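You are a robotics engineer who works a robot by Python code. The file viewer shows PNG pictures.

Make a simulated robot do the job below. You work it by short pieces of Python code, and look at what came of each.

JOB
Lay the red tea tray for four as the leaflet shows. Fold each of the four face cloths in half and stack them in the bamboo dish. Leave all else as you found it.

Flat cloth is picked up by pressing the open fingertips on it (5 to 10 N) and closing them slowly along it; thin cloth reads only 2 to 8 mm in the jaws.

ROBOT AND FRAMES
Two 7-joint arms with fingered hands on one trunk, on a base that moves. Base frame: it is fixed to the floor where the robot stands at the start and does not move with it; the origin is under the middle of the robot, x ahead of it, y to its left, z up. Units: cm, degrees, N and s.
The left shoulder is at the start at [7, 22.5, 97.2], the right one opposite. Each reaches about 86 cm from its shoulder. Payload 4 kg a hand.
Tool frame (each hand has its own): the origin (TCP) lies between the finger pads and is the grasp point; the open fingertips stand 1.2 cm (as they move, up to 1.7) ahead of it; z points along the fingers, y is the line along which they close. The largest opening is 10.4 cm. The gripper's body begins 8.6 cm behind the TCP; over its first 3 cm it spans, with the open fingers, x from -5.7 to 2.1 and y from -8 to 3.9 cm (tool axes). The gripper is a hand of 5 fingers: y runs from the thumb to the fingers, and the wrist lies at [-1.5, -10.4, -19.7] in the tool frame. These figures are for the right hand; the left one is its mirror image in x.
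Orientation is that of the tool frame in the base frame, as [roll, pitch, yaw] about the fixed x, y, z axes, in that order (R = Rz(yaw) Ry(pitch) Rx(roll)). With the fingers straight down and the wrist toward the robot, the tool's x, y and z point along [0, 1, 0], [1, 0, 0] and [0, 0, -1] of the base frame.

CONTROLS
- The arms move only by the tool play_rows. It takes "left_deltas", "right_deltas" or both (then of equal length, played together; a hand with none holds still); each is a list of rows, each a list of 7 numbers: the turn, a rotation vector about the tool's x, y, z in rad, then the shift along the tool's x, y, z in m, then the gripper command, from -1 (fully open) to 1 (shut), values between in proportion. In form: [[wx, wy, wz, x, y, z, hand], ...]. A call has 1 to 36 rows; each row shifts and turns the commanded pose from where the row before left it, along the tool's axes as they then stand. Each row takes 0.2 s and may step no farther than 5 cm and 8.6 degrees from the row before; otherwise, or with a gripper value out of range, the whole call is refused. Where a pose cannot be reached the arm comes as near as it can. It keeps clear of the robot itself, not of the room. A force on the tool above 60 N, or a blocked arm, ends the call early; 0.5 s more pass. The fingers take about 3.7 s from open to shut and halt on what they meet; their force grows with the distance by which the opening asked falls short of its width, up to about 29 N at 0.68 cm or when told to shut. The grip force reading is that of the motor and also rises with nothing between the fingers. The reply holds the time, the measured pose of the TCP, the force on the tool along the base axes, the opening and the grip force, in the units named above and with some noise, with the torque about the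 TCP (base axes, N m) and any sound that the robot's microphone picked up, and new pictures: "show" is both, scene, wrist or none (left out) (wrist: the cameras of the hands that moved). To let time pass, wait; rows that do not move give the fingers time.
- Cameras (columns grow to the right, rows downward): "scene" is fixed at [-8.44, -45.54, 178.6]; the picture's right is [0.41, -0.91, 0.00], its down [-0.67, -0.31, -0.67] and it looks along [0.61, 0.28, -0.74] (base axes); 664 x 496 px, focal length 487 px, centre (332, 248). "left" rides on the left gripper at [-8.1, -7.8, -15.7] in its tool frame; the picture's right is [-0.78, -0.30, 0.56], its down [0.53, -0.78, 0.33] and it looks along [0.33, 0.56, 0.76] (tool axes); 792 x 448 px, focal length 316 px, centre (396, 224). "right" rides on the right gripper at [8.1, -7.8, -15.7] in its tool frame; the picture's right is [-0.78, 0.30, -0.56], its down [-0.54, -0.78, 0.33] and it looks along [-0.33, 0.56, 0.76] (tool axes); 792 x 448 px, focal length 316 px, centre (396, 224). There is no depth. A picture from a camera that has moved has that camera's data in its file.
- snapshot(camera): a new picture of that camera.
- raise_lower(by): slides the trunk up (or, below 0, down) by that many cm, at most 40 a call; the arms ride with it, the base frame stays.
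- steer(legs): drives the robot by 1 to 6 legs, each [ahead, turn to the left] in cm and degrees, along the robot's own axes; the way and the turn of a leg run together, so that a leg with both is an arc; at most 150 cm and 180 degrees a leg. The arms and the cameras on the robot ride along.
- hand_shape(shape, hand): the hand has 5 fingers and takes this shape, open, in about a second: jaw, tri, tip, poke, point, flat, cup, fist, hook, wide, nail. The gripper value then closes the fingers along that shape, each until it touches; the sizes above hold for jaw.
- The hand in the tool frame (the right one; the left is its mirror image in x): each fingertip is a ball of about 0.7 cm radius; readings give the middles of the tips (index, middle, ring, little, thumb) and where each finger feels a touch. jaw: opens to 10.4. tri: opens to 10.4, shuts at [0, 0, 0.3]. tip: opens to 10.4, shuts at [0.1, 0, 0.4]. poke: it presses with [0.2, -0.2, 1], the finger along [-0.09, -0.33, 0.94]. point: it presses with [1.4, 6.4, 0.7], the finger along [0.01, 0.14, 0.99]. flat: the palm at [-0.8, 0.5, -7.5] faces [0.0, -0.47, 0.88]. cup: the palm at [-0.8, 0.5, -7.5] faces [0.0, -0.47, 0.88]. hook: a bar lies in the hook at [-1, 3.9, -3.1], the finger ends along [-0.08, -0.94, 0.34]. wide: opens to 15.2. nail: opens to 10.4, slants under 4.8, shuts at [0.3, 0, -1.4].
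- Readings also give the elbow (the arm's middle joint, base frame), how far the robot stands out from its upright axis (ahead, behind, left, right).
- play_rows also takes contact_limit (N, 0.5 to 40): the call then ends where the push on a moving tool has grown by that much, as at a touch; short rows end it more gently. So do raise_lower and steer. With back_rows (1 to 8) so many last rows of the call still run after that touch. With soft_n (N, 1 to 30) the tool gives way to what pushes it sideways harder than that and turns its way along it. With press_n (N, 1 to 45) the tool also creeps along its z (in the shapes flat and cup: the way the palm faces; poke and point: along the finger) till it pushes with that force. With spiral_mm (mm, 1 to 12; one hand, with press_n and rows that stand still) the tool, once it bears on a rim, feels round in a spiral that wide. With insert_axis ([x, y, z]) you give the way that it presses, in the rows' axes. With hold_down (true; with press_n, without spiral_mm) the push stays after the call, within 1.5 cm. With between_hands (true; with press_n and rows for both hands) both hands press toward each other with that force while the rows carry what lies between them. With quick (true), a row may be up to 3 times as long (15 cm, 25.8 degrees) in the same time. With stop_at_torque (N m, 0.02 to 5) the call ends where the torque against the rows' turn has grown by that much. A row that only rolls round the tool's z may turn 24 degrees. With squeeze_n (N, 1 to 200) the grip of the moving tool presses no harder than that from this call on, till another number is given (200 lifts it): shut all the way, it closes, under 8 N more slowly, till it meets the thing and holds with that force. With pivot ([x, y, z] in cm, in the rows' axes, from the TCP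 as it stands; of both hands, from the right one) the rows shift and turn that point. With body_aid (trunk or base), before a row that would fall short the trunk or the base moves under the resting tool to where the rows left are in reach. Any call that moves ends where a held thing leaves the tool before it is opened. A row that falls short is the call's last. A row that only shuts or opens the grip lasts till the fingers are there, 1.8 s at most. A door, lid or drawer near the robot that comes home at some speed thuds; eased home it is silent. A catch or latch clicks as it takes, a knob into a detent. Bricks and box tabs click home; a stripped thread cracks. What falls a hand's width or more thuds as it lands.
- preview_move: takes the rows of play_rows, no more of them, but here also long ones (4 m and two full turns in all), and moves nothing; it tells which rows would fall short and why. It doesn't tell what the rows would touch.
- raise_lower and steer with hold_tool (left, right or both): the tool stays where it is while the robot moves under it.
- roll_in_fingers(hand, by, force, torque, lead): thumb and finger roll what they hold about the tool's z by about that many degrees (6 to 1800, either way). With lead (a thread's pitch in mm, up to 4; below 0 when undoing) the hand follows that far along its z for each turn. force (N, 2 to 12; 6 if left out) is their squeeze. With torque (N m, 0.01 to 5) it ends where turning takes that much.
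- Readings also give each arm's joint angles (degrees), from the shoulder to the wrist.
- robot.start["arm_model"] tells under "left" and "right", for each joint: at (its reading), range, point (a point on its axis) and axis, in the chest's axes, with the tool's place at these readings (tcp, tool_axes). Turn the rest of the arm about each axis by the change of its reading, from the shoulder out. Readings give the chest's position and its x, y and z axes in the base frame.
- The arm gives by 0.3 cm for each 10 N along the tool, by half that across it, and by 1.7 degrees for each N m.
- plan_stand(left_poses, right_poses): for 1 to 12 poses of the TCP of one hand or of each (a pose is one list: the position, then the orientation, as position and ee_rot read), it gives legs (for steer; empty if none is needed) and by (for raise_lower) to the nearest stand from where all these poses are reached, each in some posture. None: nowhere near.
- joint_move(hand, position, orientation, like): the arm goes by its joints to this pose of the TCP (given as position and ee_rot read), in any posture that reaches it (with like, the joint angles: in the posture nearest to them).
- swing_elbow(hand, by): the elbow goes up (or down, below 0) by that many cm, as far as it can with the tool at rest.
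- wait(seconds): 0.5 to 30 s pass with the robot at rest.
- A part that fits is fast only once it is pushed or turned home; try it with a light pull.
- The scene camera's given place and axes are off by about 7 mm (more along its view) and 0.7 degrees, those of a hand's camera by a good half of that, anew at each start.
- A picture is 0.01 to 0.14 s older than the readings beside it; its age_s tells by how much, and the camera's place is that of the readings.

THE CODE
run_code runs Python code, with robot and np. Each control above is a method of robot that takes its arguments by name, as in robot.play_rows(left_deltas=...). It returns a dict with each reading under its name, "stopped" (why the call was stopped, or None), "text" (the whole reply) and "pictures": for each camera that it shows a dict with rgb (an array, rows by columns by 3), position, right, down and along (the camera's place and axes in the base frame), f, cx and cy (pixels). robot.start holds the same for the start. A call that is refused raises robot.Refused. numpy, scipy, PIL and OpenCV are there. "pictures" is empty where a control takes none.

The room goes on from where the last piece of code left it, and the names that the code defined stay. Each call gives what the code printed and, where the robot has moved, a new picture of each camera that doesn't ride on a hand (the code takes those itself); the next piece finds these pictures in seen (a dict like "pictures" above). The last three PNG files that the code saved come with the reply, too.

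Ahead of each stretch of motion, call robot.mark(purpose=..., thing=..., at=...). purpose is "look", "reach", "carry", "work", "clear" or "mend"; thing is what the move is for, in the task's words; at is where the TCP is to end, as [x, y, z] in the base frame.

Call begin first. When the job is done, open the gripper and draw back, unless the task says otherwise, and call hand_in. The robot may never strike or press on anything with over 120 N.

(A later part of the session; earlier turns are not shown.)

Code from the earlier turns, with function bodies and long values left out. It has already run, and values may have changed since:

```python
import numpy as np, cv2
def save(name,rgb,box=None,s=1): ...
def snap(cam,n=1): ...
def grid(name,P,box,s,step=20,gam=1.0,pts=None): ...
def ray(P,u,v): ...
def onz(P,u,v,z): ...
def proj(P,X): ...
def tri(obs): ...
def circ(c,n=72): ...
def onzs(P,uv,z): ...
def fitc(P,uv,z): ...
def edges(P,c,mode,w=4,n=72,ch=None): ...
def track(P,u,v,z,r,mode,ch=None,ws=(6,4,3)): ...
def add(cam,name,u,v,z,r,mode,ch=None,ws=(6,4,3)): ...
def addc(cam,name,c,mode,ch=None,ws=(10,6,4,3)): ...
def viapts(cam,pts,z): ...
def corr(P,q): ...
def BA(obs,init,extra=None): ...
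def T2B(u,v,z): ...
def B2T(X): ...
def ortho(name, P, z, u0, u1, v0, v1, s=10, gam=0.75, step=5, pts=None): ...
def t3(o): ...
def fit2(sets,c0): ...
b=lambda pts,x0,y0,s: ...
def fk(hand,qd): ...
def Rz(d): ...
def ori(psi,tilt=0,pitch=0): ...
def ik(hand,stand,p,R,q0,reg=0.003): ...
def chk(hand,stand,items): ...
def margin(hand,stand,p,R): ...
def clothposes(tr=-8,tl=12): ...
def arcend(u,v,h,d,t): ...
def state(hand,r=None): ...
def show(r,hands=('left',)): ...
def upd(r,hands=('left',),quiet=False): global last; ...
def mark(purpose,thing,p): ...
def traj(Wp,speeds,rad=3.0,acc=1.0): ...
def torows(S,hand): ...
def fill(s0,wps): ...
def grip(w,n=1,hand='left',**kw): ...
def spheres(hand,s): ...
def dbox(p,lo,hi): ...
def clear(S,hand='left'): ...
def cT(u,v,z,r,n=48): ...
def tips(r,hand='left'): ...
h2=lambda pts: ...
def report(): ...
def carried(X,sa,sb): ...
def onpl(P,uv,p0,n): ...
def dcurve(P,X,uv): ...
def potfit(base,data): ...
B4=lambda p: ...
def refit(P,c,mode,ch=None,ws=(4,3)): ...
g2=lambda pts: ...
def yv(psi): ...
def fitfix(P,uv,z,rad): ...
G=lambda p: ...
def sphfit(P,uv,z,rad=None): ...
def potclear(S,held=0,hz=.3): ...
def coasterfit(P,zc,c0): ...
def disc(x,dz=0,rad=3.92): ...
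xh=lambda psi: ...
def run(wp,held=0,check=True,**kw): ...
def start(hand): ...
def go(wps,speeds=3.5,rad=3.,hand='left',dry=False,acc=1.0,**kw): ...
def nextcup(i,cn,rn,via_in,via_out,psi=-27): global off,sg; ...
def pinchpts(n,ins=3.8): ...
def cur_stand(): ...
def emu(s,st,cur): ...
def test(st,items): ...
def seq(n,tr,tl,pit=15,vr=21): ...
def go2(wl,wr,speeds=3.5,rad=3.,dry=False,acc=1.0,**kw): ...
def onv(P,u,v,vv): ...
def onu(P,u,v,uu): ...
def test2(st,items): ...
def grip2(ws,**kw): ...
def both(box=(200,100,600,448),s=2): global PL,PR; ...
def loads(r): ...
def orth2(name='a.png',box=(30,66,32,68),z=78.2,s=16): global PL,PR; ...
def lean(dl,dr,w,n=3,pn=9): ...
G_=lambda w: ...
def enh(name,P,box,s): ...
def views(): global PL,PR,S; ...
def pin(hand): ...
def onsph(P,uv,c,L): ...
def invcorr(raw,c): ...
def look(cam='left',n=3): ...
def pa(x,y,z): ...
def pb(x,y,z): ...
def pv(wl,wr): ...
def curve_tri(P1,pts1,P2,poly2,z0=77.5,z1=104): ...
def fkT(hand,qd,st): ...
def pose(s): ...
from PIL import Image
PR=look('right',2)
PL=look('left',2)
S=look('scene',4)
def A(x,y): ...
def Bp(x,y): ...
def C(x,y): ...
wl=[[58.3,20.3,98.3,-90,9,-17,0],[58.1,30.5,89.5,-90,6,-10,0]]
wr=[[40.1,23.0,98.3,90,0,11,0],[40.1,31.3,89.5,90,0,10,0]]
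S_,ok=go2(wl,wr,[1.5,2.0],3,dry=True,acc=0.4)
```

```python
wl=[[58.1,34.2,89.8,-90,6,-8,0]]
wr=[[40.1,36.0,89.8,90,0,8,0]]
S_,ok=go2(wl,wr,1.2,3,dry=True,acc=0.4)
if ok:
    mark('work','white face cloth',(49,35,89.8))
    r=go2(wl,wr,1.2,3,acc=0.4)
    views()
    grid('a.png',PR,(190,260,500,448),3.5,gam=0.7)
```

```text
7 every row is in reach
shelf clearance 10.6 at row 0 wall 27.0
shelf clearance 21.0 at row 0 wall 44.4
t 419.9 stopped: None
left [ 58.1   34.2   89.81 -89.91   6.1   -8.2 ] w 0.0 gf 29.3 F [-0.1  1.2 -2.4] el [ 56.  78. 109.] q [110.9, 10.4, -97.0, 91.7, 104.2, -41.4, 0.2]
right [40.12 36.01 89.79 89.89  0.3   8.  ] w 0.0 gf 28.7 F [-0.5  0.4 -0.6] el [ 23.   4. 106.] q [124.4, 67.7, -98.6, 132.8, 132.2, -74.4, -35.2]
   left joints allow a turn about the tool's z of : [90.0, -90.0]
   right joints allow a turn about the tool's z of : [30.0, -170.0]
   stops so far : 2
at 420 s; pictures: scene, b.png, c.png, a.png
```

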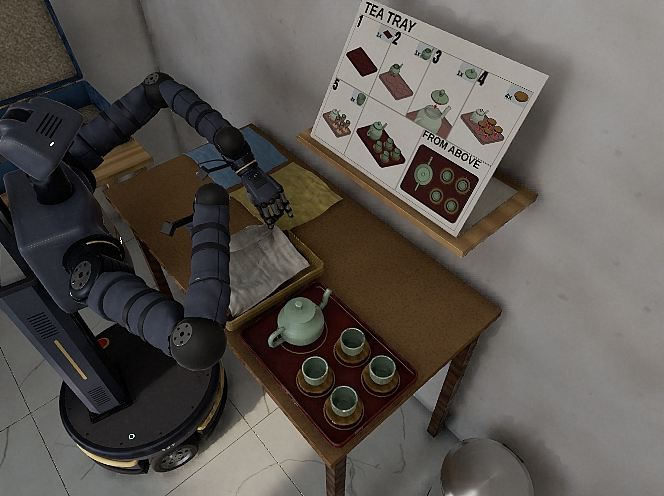

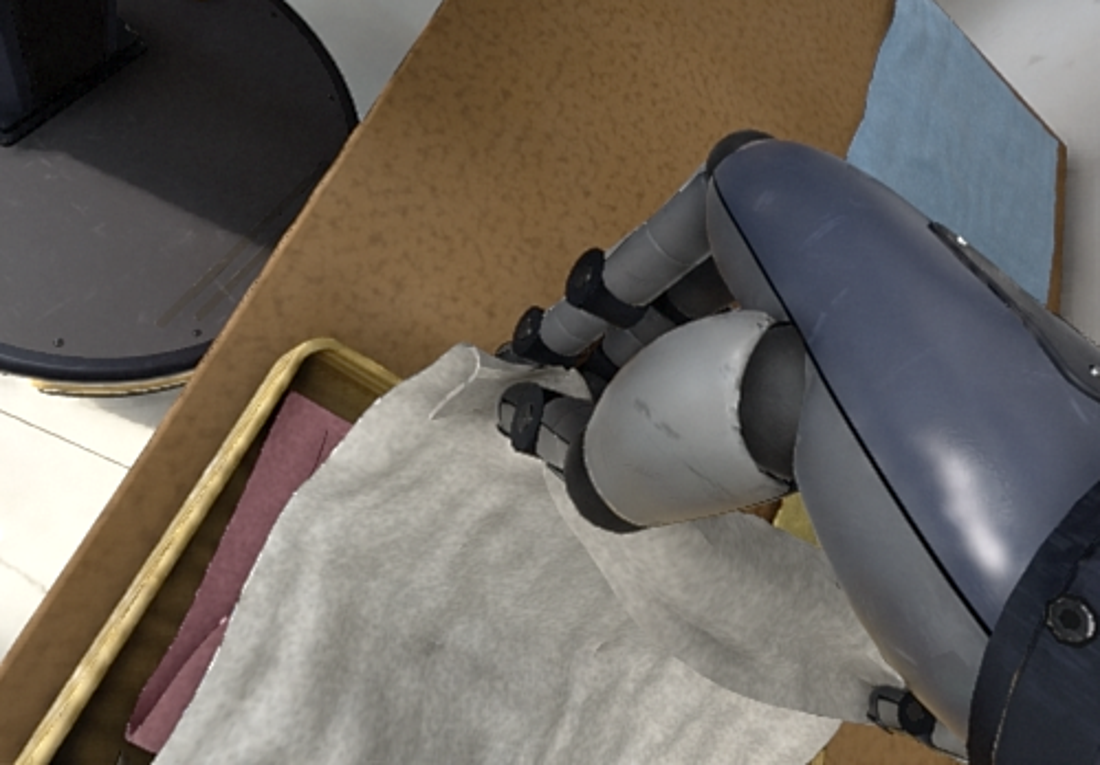

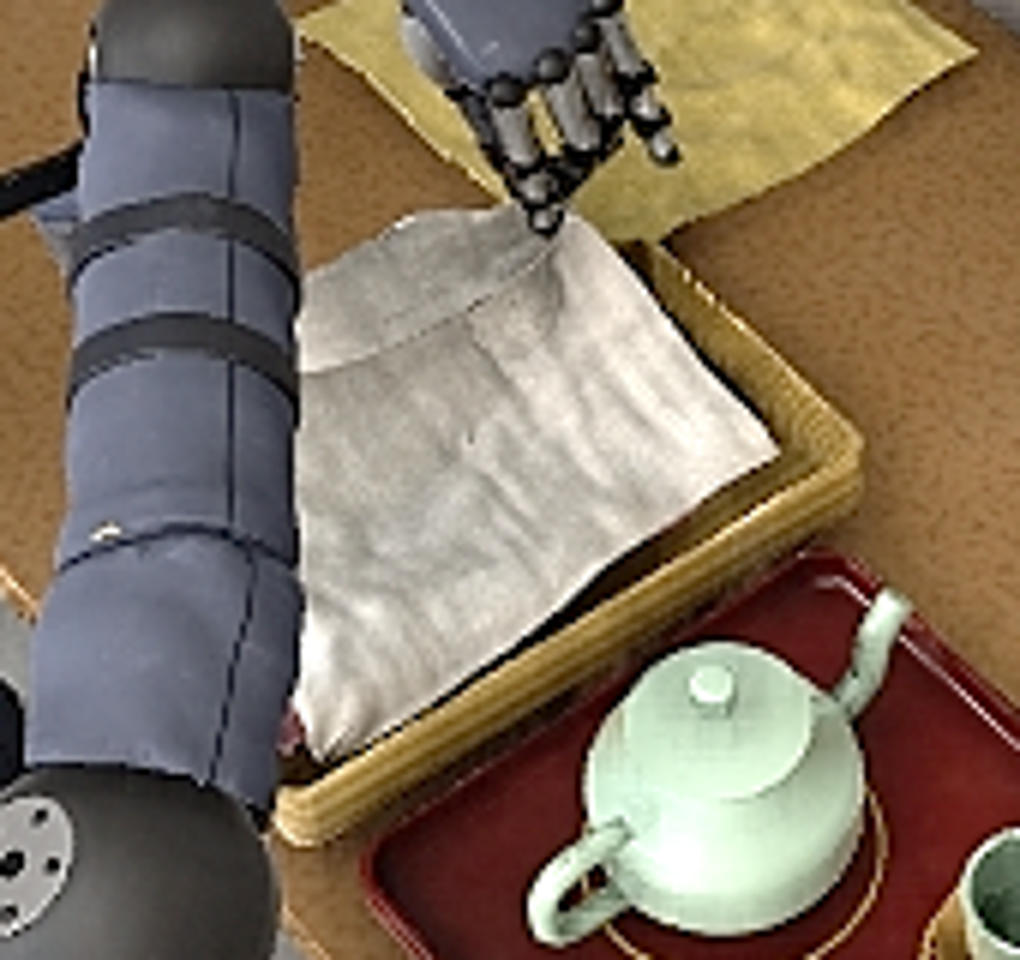

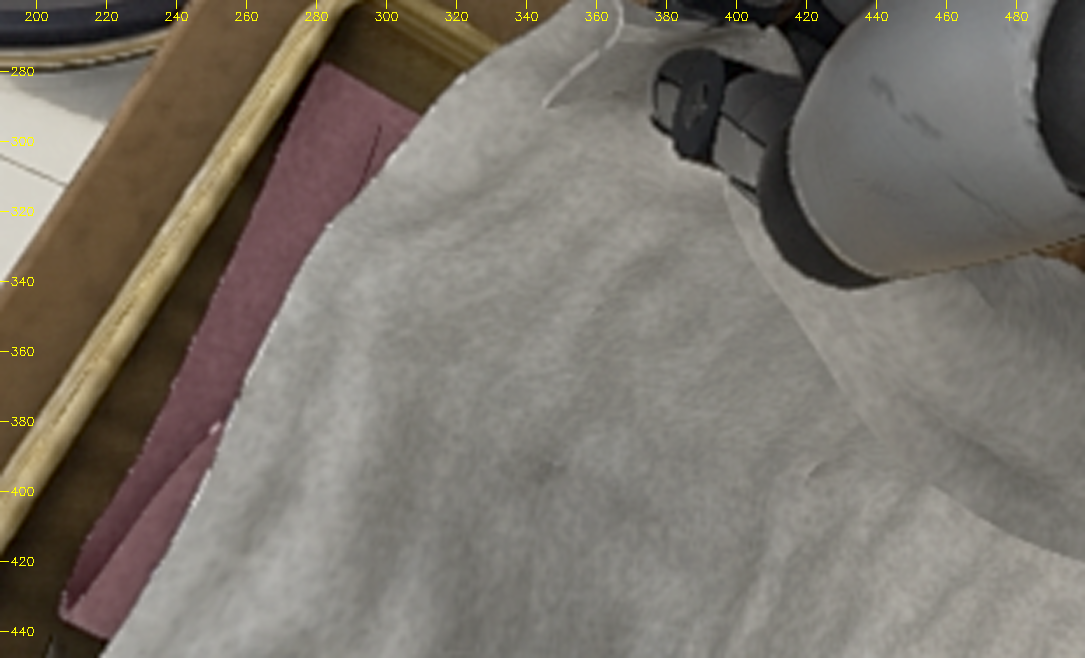

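```python
for z in (80,81): print(z,[np.round(B2T(onz(*C(x,y),z)),1)[:2].tolist() for x,y in ((320,758),(450,690),(600,575),(700,500),(778,455))])
wl=[[58.1,32.3,87.6,-90,5,-9,0],[58.1,27.3,84.3,-90,4,-10,0]]
wr=[[40.1,32.8,87.6,90,0,9,0],[40.1,26.7,84.3,90,0,10,0]]
S_,ok=go2(wl,wr,1.5,3,dry=True,acc=0.4)
if ok:
    mark('work','white face cloth',(49,27,84.3))
    r=go2(wl,wr,1.5,3,acc=0.4)
    views()
```

```text
80 [[37.1, 21.9], [43.0, 21.2], [51.3, 21.9], [57.1, 22.4], [61.3, 22.1]]
81 [[36.8, 21.2], [42.7, 20.5], [50.9, 21.3], [56.6, 21.7], [60.7, 21.5]]
11 every row is in reach
shelf clearance 11.8 at row 0 wall 26.8
shelf clearance 21.0 at row 0 wall 44.4
t 422.4 stopped: None
left [ 58.11  27.24  84.22 -89.91   4.2   -9.7 ] w 0.0 gf 28.5 F [ 0.   0.1 -1.6] el [ 56.  72. 105.] q [103.9, -0.8, -99.5, 79.8, 101.8, -36.4, -0.7]
right [40.09 26.7  84.28 89.59 -0.2   9.9 ] w 0.0 gf 29.0 F [0.4 0.4 0. ] el [ 16.   3. 100.] q [117.5, 82.7, -102.0, 130.2, 123.7, -82.3, -51.6]
   left joints allow a turn about the tool's z of : [60.0, -70.0]
   right joints allow a turn about the tool's z of : [40.0, -160.0]
   stops so far : 2
at 422 s; pictures: scene, a.png, b.png, c.png
```

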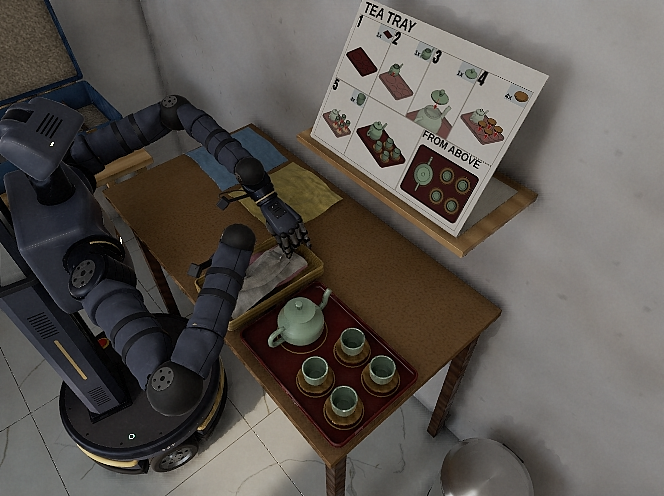

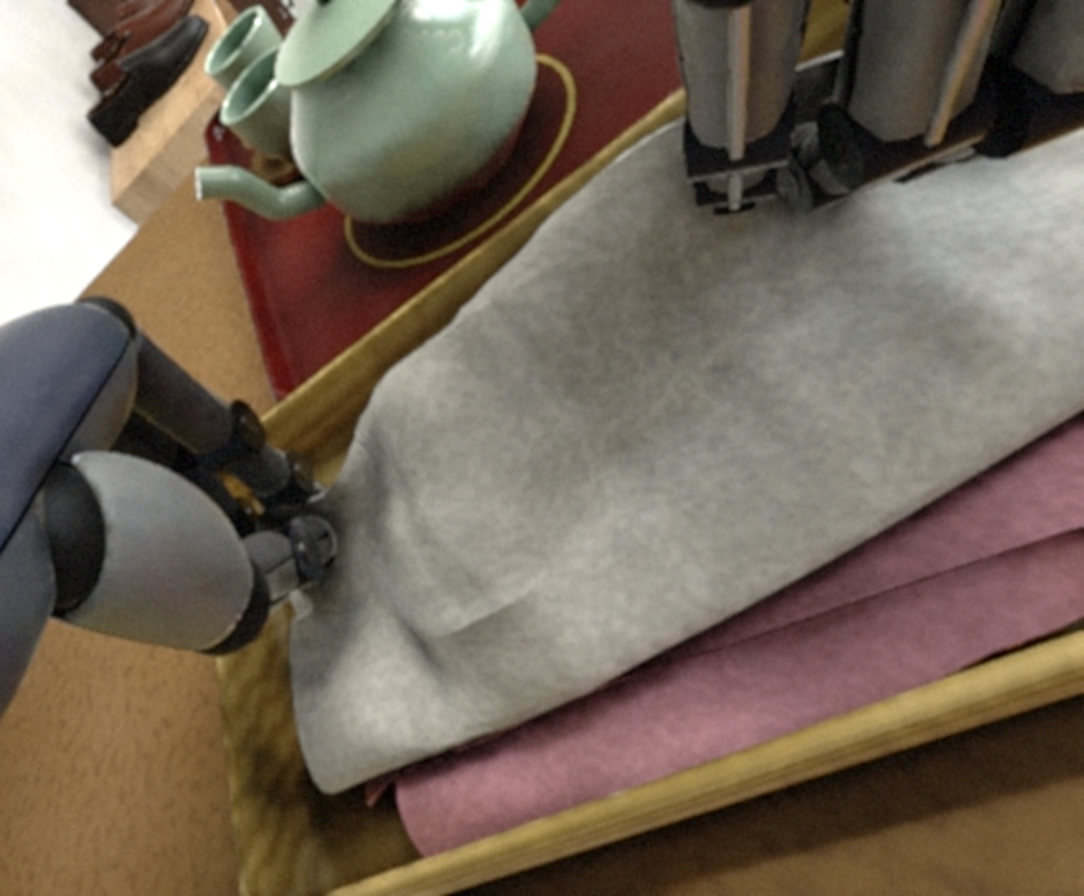

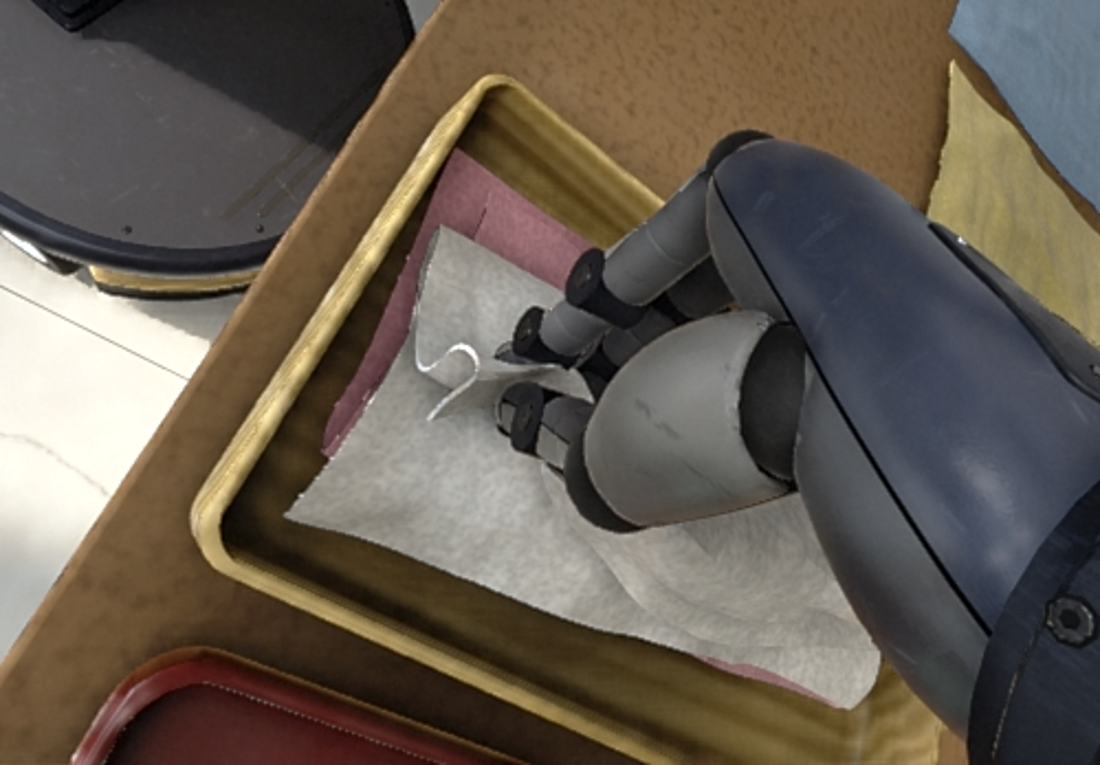

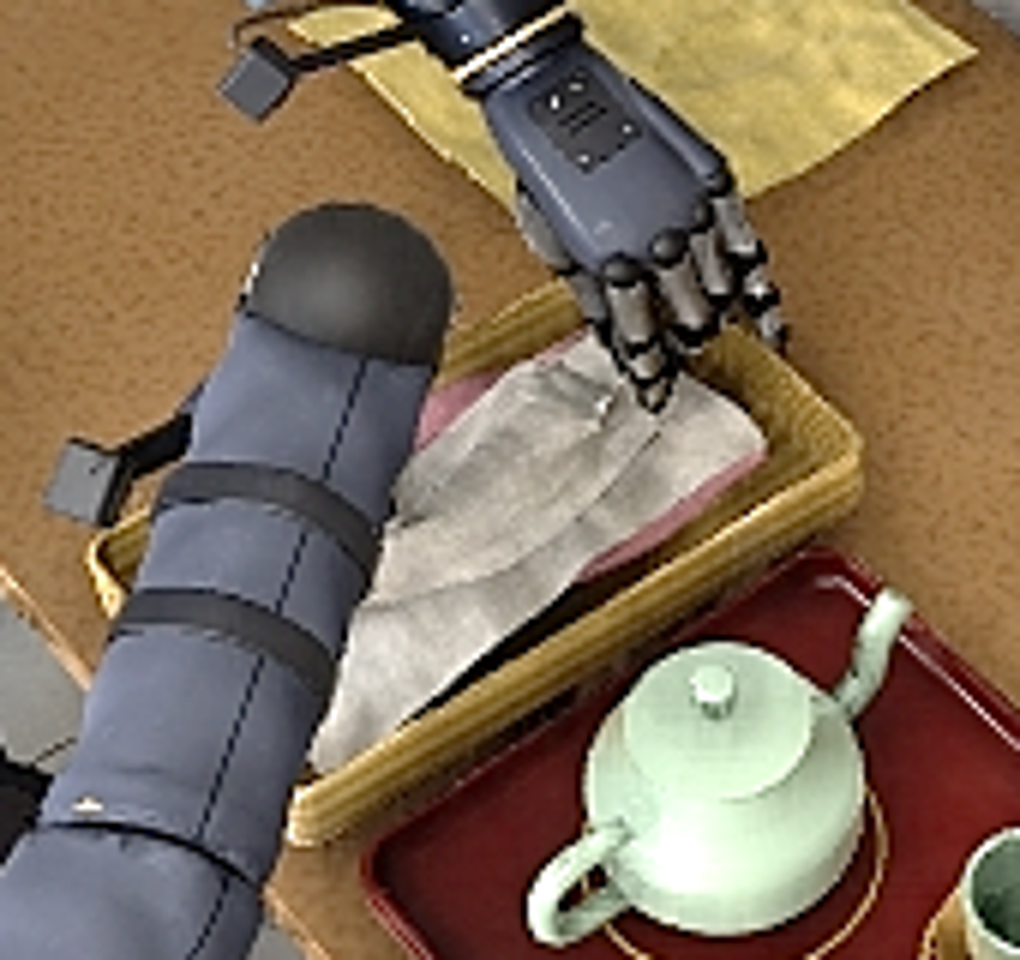

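```python
for z in (79.5,80.5,81.5):
    print(z,'near corner',B2T(onz(*Bp(285,515),z)).round(1),'mid edge',B2T(onz(*Bp(600,628),z)).round(1),'far corner',B2T(onz(*Bp(850,708),z)).round(1))
    print('   near fold',B2T(onz(*Bp(440,226),z)).round(1),'far fold',B2T(onz(*A(330,793),z)).round(1),'mid fold',B2T(onz(*A(800,585),z)).round(1),B2T(onz(*A(1080,415),z)).round(1))
print(t3([Bp(850,708),C(765,447)]))
print('tail mid',t3([Bp(650,612),C(500,570)]))
for z in (82,83,84): print(z,'tail',[B2T(onz(*C(x,y),z)).round(1).tolist() for x,y in ((360,605),(450,590),(540,540),(610,470),(655,425))], B2T(onz(*Bp(430,418),z)).round(1))
```

```text
79.5 near corner [36.7 21.2 79.5] mid edge [48.3 22.  79.5] far corner [61.6 23.3 79.5]
   near fold [36.6 31.4 79.5] far fold [62.1 32.5 79.5] mid fold [48.1 32.8 79.5] [42.2 32.1 79.5]
80.5 near corner [36.5 21.2 80.5] mid edge [47.5 22.  80.5] far corner [60.3 23.2 80.5]
   near fold [36.4 30.9 80.5] far fold [61.4 32.8 80.5] mid fold [48.1 33.1 80.5] [42.6 32.5 80.5]
81.5 near corner [36.3 21.2 81.5] mid edge [46.8 22.  81.5] far corner [58.9 23.2 81.5]
   near fold [36.2 30.5 81.5] far fold [60.7 33.1 81.5] mid fold [48.2 33.4 81.5] [43.  32.8 81.5]
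(array([61.4, 23.3, 79.6]), [array([-0.9,  0.3]), array([-0. , -0.3])])
tail mid (array([47.2, 22.9, 83. ]), [array([-0.9,  0.1]), array([ 0. , -0.2])])
82 tail [[42.0, 25.9, 82.0], [45.3, 24.1, 82.0], [49.7, 23.8, 82.0], [54.2, 24.9, 82.0], [57.3, 25.6, 82.0]] [38.5 25.1 82. ]
83 tail [[41.7, 25.1, 83.0], [44.9, 23.4, 83.0], [49.3, 23.0, 83.0], [53.8, 24.2, 83.0], [56.8, 24.9, 83.0]] [38.2 24.9 83. ]
84 tail [[41.4, 24.4, 84.0], [44.6, 22.6, 84.0], [48.9, 22.3, 84.0], [53.4, 23.4, 84.0], [56.3, 24.2, 84.0]] [37.8 24.7 84. ]
at 422 s; pictures: none, as the robot has not moved
```

```python
mark('clear','white face cloth',(49,29,92))
r=go2([[58.1,28.0,84.2,-90,4,-10,0]],[[40.1,27.5,84.2,90,0,10,0]],1.0,1,acc=0.6)
r=grip2([4.5])
wl=[[58.1,28.0,88,-90,5,-10,6],[58.1,30.5,93,-90,8,-8,7]]
wr=[[40.1,27.5,88,90,0,10,6],[40.1,30.5,93,90,0,8,7]]
S_,ok=go2(wl,wr,2.0,3,dry=True,acc=0.6)
if ok:
    r=go2(wl,wr,2.0,3,acc=0.6)
views()
```

```text
t 423.2 stopped: None
left [ 58.04  27.99  84.19 -89.81   3.9  -10.1 ] w 0.0 gf 29.1 F [ 0.8  0.2 -1.2] el [ 56.  73. 105.] q [103.8, 0.7, -99.6, 81.7, 101.2, -35.8, 0.0]
right [40.11 27.46 84.23 90.29 -0.2  10.1 ] w 0.0 gf 29.0 F [ 0.2 -0.4 -0.3] el [ 17.   3. 100.] q [117.2, 81.6, -101.8, 130.9, 123.7, -81.5, -50.8]
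   left joints allow a turn about the tool's z of : [60.0, -10.0]
   right joints allow a turn about the tool's z of : [40.0, -160.0]
   stops so far : 2
t 424.4 stopped: None
left [ 58.05  27.99  84.2  -89.81   3.8  -10.1 ] w 4.53 gf 0.1 F [ 0.8  0.4 -1.3] el [ 56.  73. 105.] q [103.8, 0.7, -99.6, 81.7, 101.3, -35.9, -0.1]
right [40.11 27.46 84.24 90.19 -0.2  10.  ] w 4.42 gf 0.0 F [ 0.3 -0.3 -0.3] el [ 17.   3. 100.] q [117.2, 81.6, -101.8, 130.9, 123.7, -81.5, -50.8]
   left_mean force : [0.87, -0.05, -1.24]
   right_mean force : [0.05, -0.39, -0.3]
   left joints allow a turn about the tool's z of : [60.0, -10.0]
   right joints allow a turn about the tool's z of : [40.0, -160.0]
   stops so far : 2
8 every row is in reach
shelf clearance 8.6 at row 8 wall 26.8
shelf clearance 20.9 at row 8 wall 44.4
t 426.5 stopped: None
left [ 58.07  30.47  93.02 -90.41   7.9   -8.2 ] w 6.88 gf 0.1 F [ 1.7 -0.4 -1.2] el [ 55.  75. 110.] q [112.6, 3.9, -94.1, 83.3, 106.0, -44.9, -1.8]
right [40.1  30.5  93.07 89.89  0.2   8.  ] w 7.13 gf 0.1 F [-0.6 -0.4 -0.5] el [ 20.   3. 104.] q [127.6, 74.0, -97.0, 126.1, 136.3, -86.0, -42.5]
   left joints allow a turn about the tool's z of : [70.0, -70.0]
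   right joints allow a turn about the tool's z of : [60.0, -150.0]
   stops so far : 2
at 426 s; pictures: scene, a.png, b.png, c.png
```

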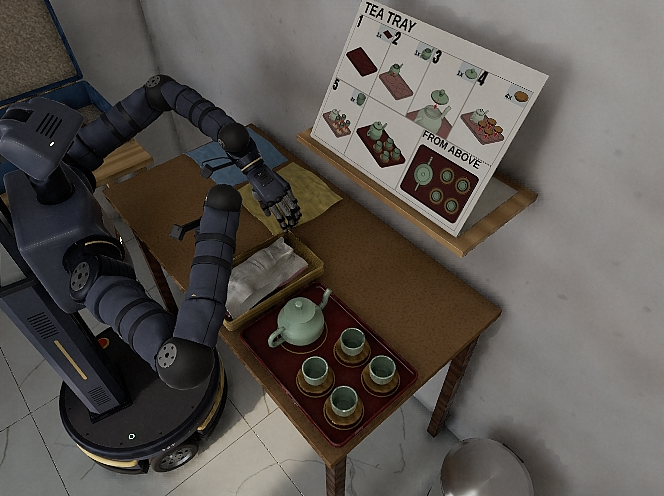

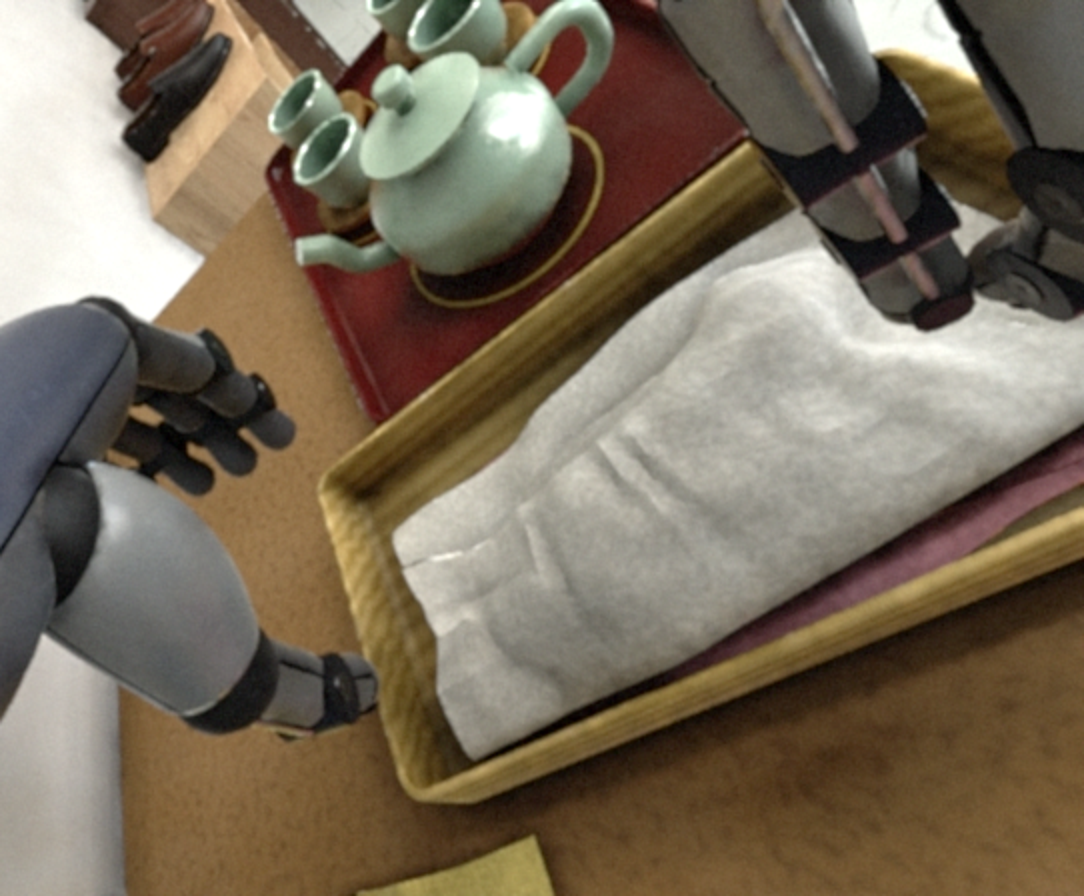

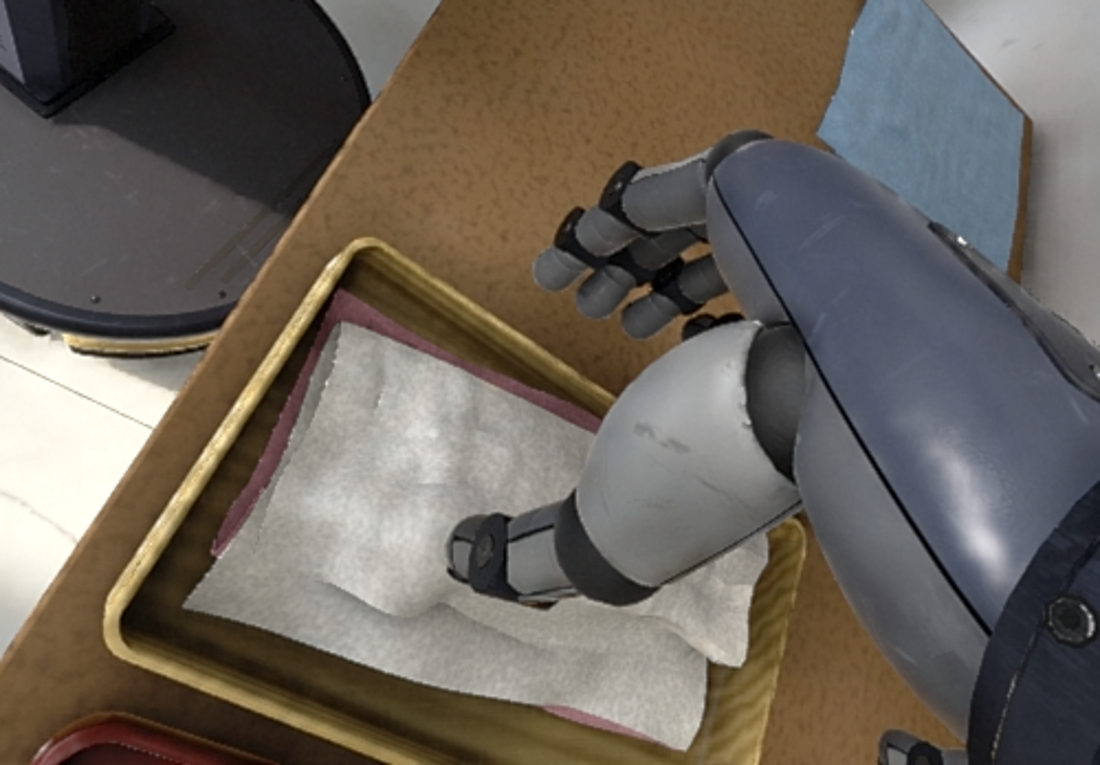

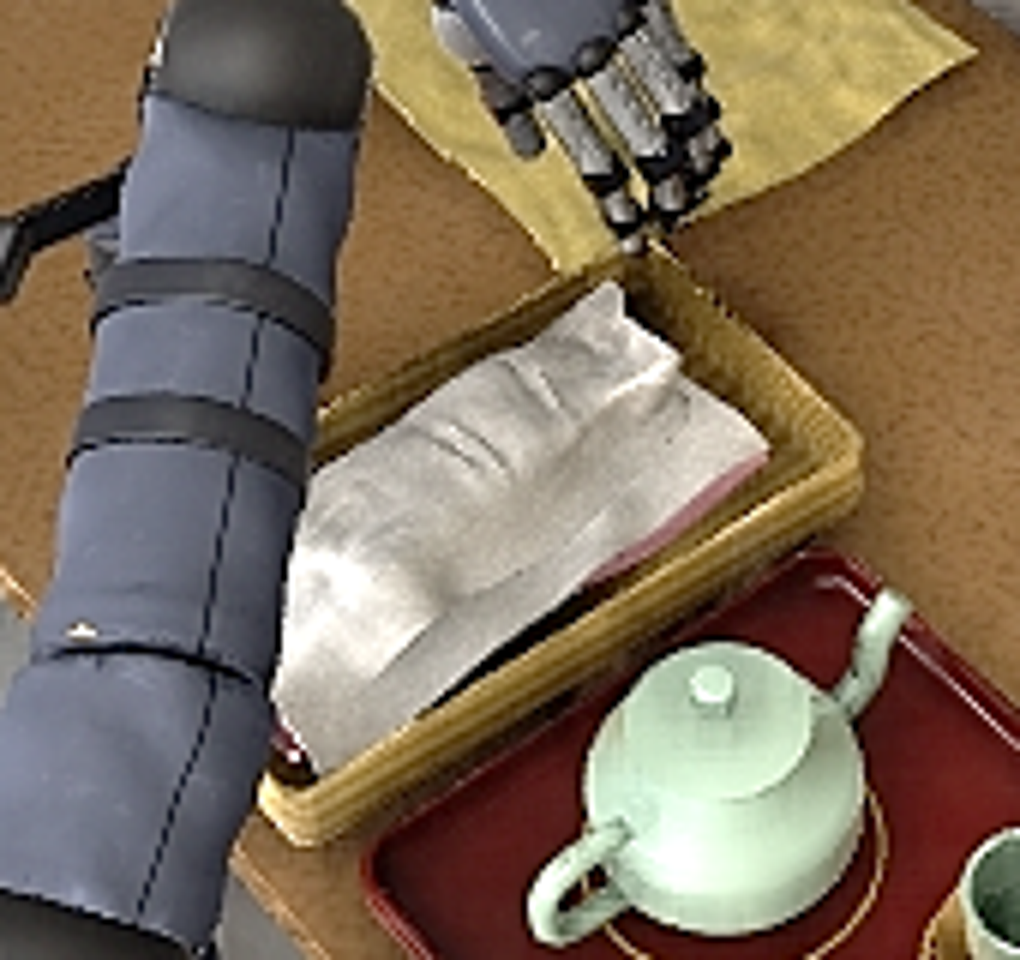

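```python
Image.fromarray(np.hstack([ortho(None,P_,81,32,68,15,41,20) for P_ in (PL,PR)])).save('a.png')
grid('b.png',PR,(220,220,520,448),3.6,gam=1.2)
grid('c.png',PL,(420,80,792,400),3,gam=1.4)
print('top far corner',t3([A(402,568),Bp(742,665)]),'bottom far',t3([A(393,535),Bp(688,750)]))
print('fold far',t3([A(472,760),C(612,285)]))
for z in (80.5,81.5,82.5): print(z,[B2T(onz(*Bp(x,y),z)).round(1).tolist() for x,y in ((185,606),(250,552),(340,322),(330,583),(405,617),(440,605),(600,650))])
```

```text
top far corner (array([59.8, 27.5, 83.6]), [array([-0.6, -0.1]), array([-0.4, -0.5])]) bottom far (array([61.5, 23.2, 79.8]), [array([-0.8, -0.2]), array([-0.5, -0.7])])
fold far (array([61.6, 34.7, 80.7]), [array([-0.9,  0.3]), array([-0.2,  0.2])])
80.5 [[36.7, 21.3, 80.5], [37.8, 23.6, 80.5], [36.4, 32.9, 80.5], [41.1, 23.7, 80.5], [44.6, 23.7, 80.5], [45.8, 24.6, 80.5], [54.2, 25.6, 80.5]]
81.5 [[36.6, 21.4, 81.5], [37.6, 23.7, 81.5], [36.3, 32.6, 81.5], [40.8, 23.8, 81.5], [44.2, 23.7, 81.5], [45.4, 24.6, 81.5], [53.5, 25.6, 81.5]]
82.5 [[36.4, 21.5, 82.5], [37.4, 23.7, 82.5], [36.1, 32.3, 82.5], [40.5, 23.8, 82.5], [43.8, 23.7, 82.5], [44.9, 24.6, 82.5], [52.7, 25.5, 82.5]]
at 426 s; pictures: a.png, b.png, c.png
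```

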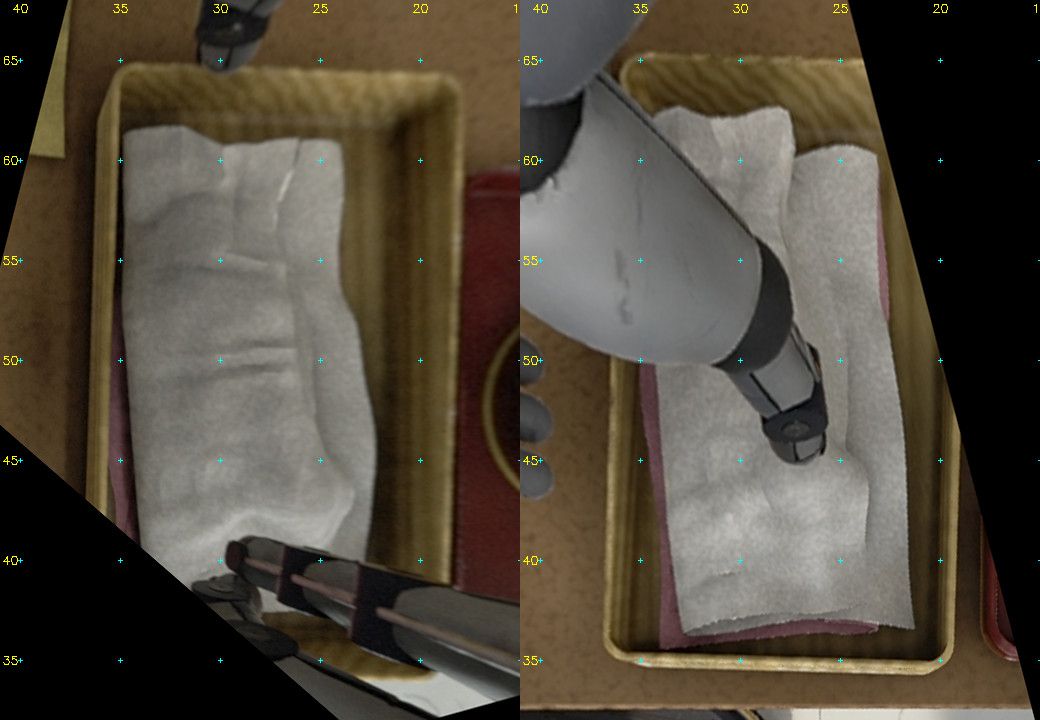

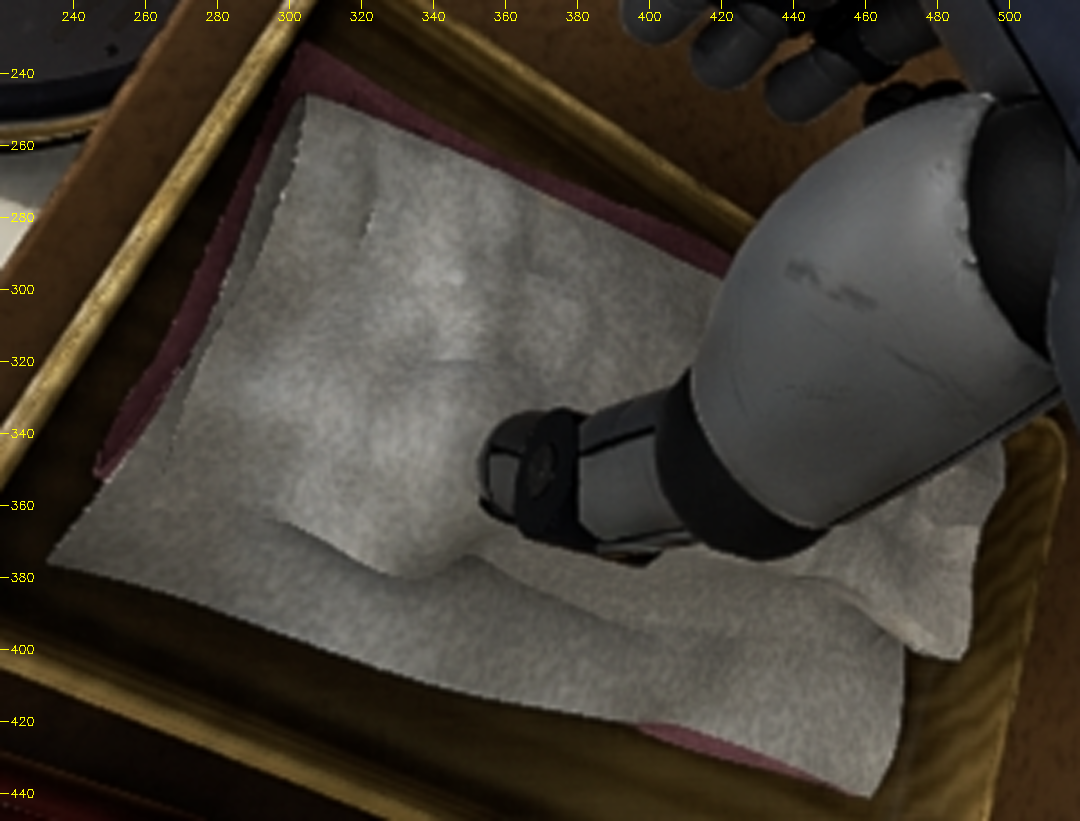

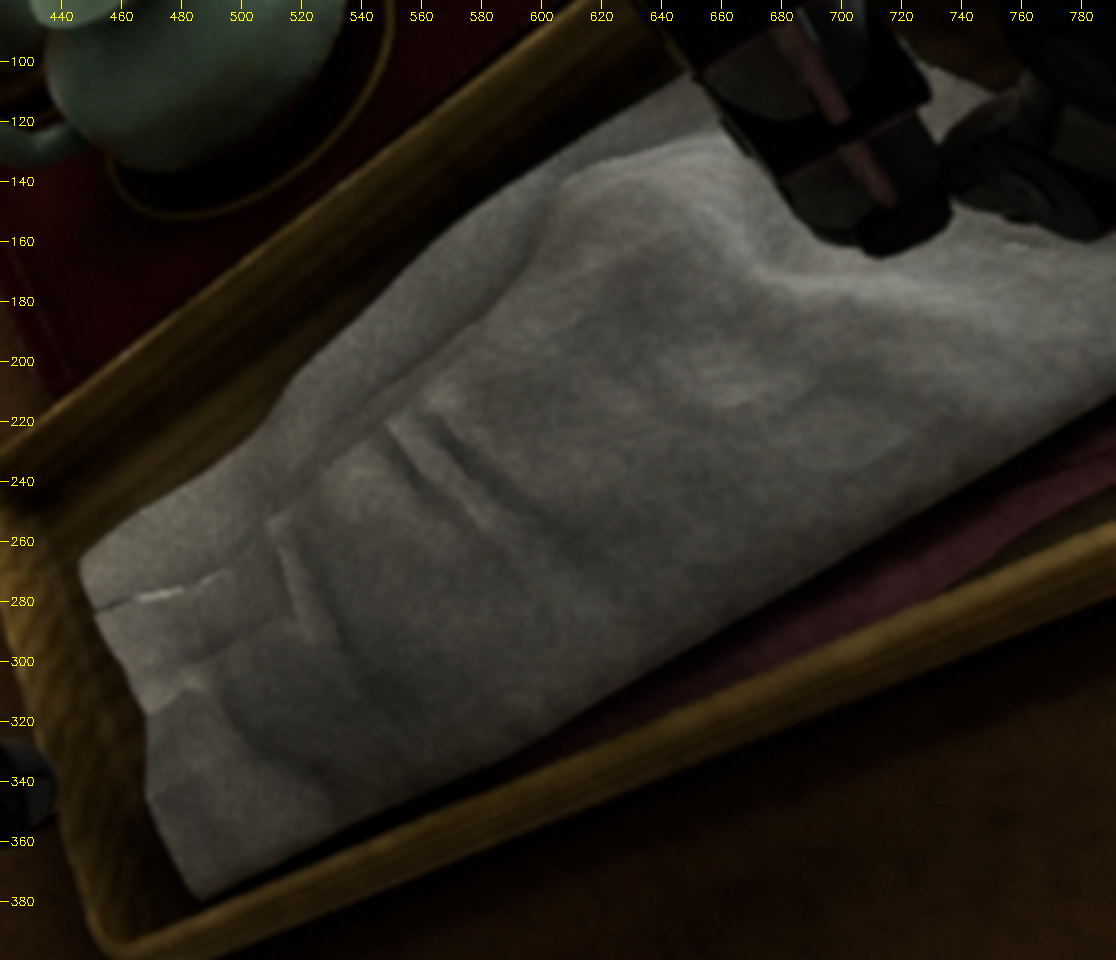

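```python
S=look('scene',16); PR=look('right',10); PL=look('left',10)
def enh2(name,P,box,s,lo=2,hi=99.5,step=10):
    x0,y0,x1,y1=box
    g=P['rgb'][y0:y1,x0:x1].astype(np.float32)
    a,b_=np.percentile(g,[lo,hi]); g=np.clip((g-a)/(b_-a),0,1)
    full=np.zeros_like(P['rgb'],dtype=np.uint8); full[y0:y1,x0:x1]=(g*255).astype(np.uint8)
    grid(name,full,box,s,step=step)
enh2('a.png',S,(250,228,318,292),14,lo=15)
enh2('b.png',PR,(410,330,510,448),8,lo=10)
enh2('c.png',PL,(430,230,570,390),6,lo=15)
```

```text
at 426 s; pictures: a.png, b.png, c.png
```

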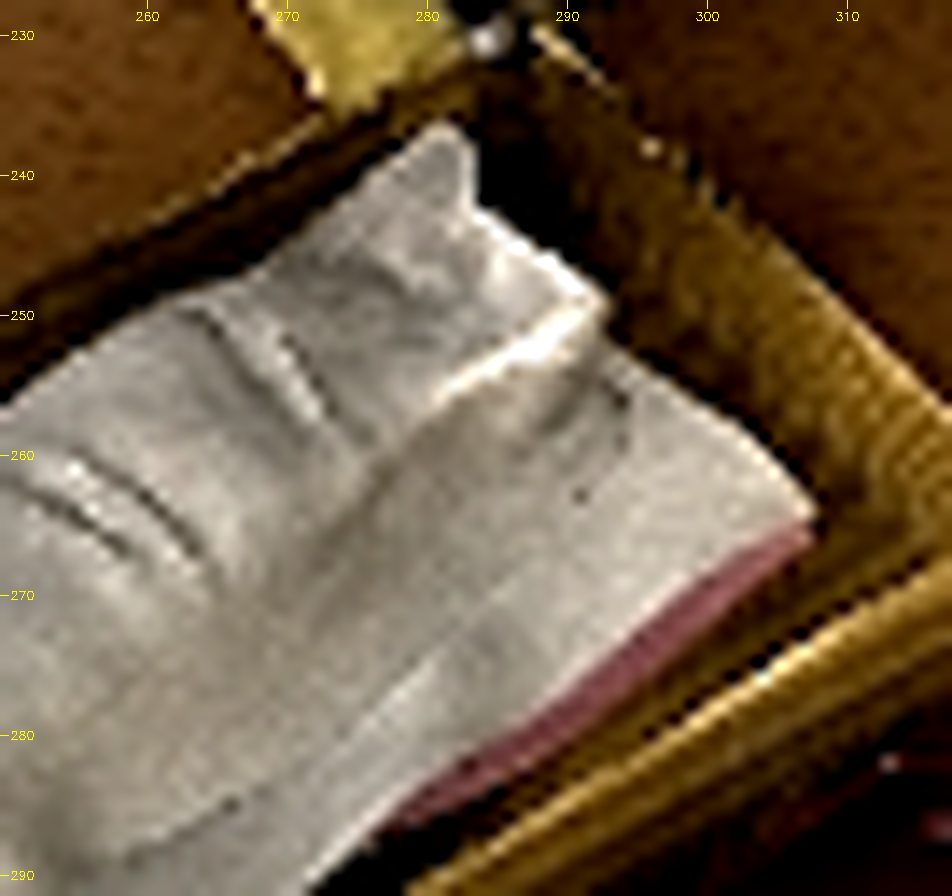

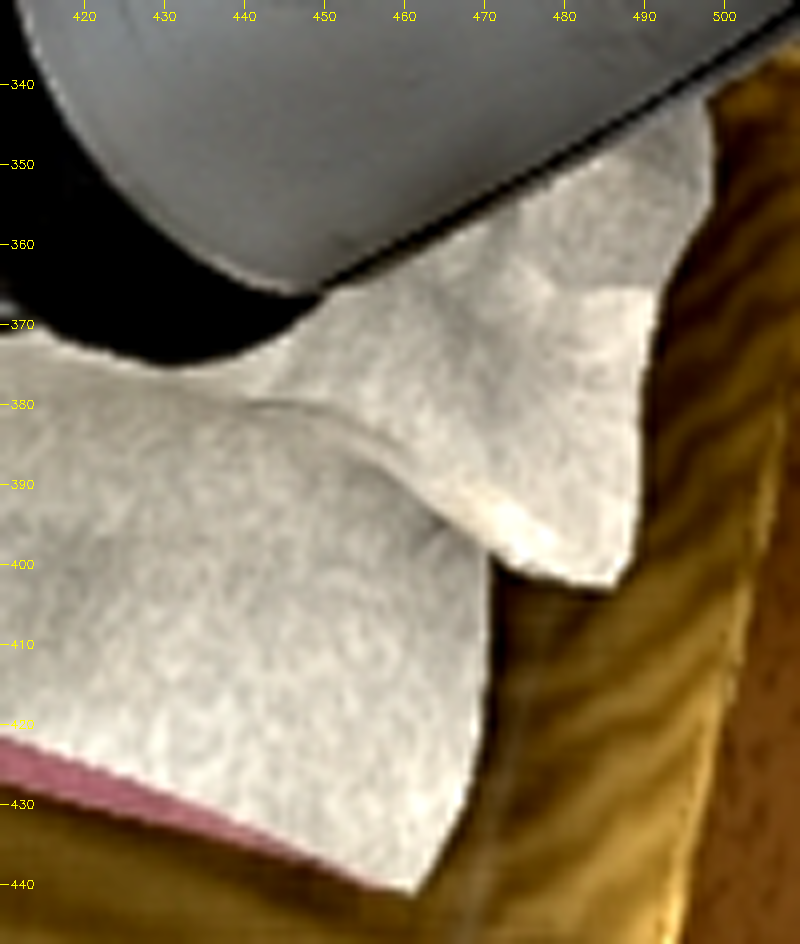

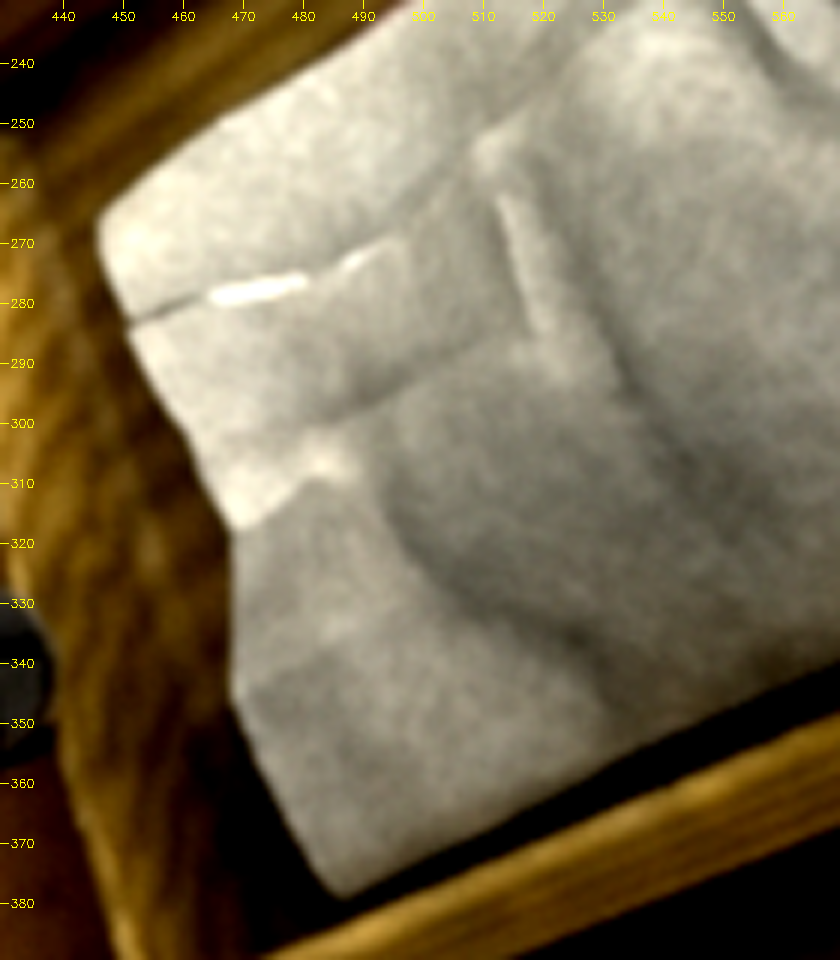

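```python
def hp(name,P,box,s,sig=6,k=8,step=10):
    x0,y0,x1,y1=box
    g=P['rgb'].astype(np.float32).mean(2); g=cv2.GaussianBlur(g,(0,0),0.8)
    d=(g-cv2.GaussianBlur(g,(0,0),sig))*k+128
    grid(name,np.repeat(np.clip(d,0,255)[...,None],3,2).astype(np.uint8),box,s,step=step)
hp('a.png',PR,(230,310,500,448),4,sig=5,k=14,step=20)
hp('b.png',S,(220,228,318,325),10,sig=3,k=14)
for z in (80.5,81.5):
    print(z,[B2T(onz(S,x,y,z)).round(1).tolist() for x,y in ((243,303),(252,293),(258,289),(266,285),(275,278),(284,271),(291,263),(294,256))])
```

```text
80.5 [[41.0, 23.2, 80.5], [44.4, 24.2, 80.5], [46.3, 24.3, 80.5], [48.6, 24.0, 80.5], [51.7, 24.3, 80.5], [54.8, 24.7, 80.5], [57.9, 25.6, 80.5], [60.0, 27.1, 80.5]]
81.5 [[40.7, 22.5, 81.5], [44.1, 23.5, 81.5], [45.9, 23.6, 81.5], [48.2, 23.3, 81.5], [51.2, 23.6, 81.5], [54.4, 23.9, 81.5], [57.4, 24.9, 81.5], [59.5, 26.3, 81.5]]
at 426 s; pictures: a.png, b.png
```

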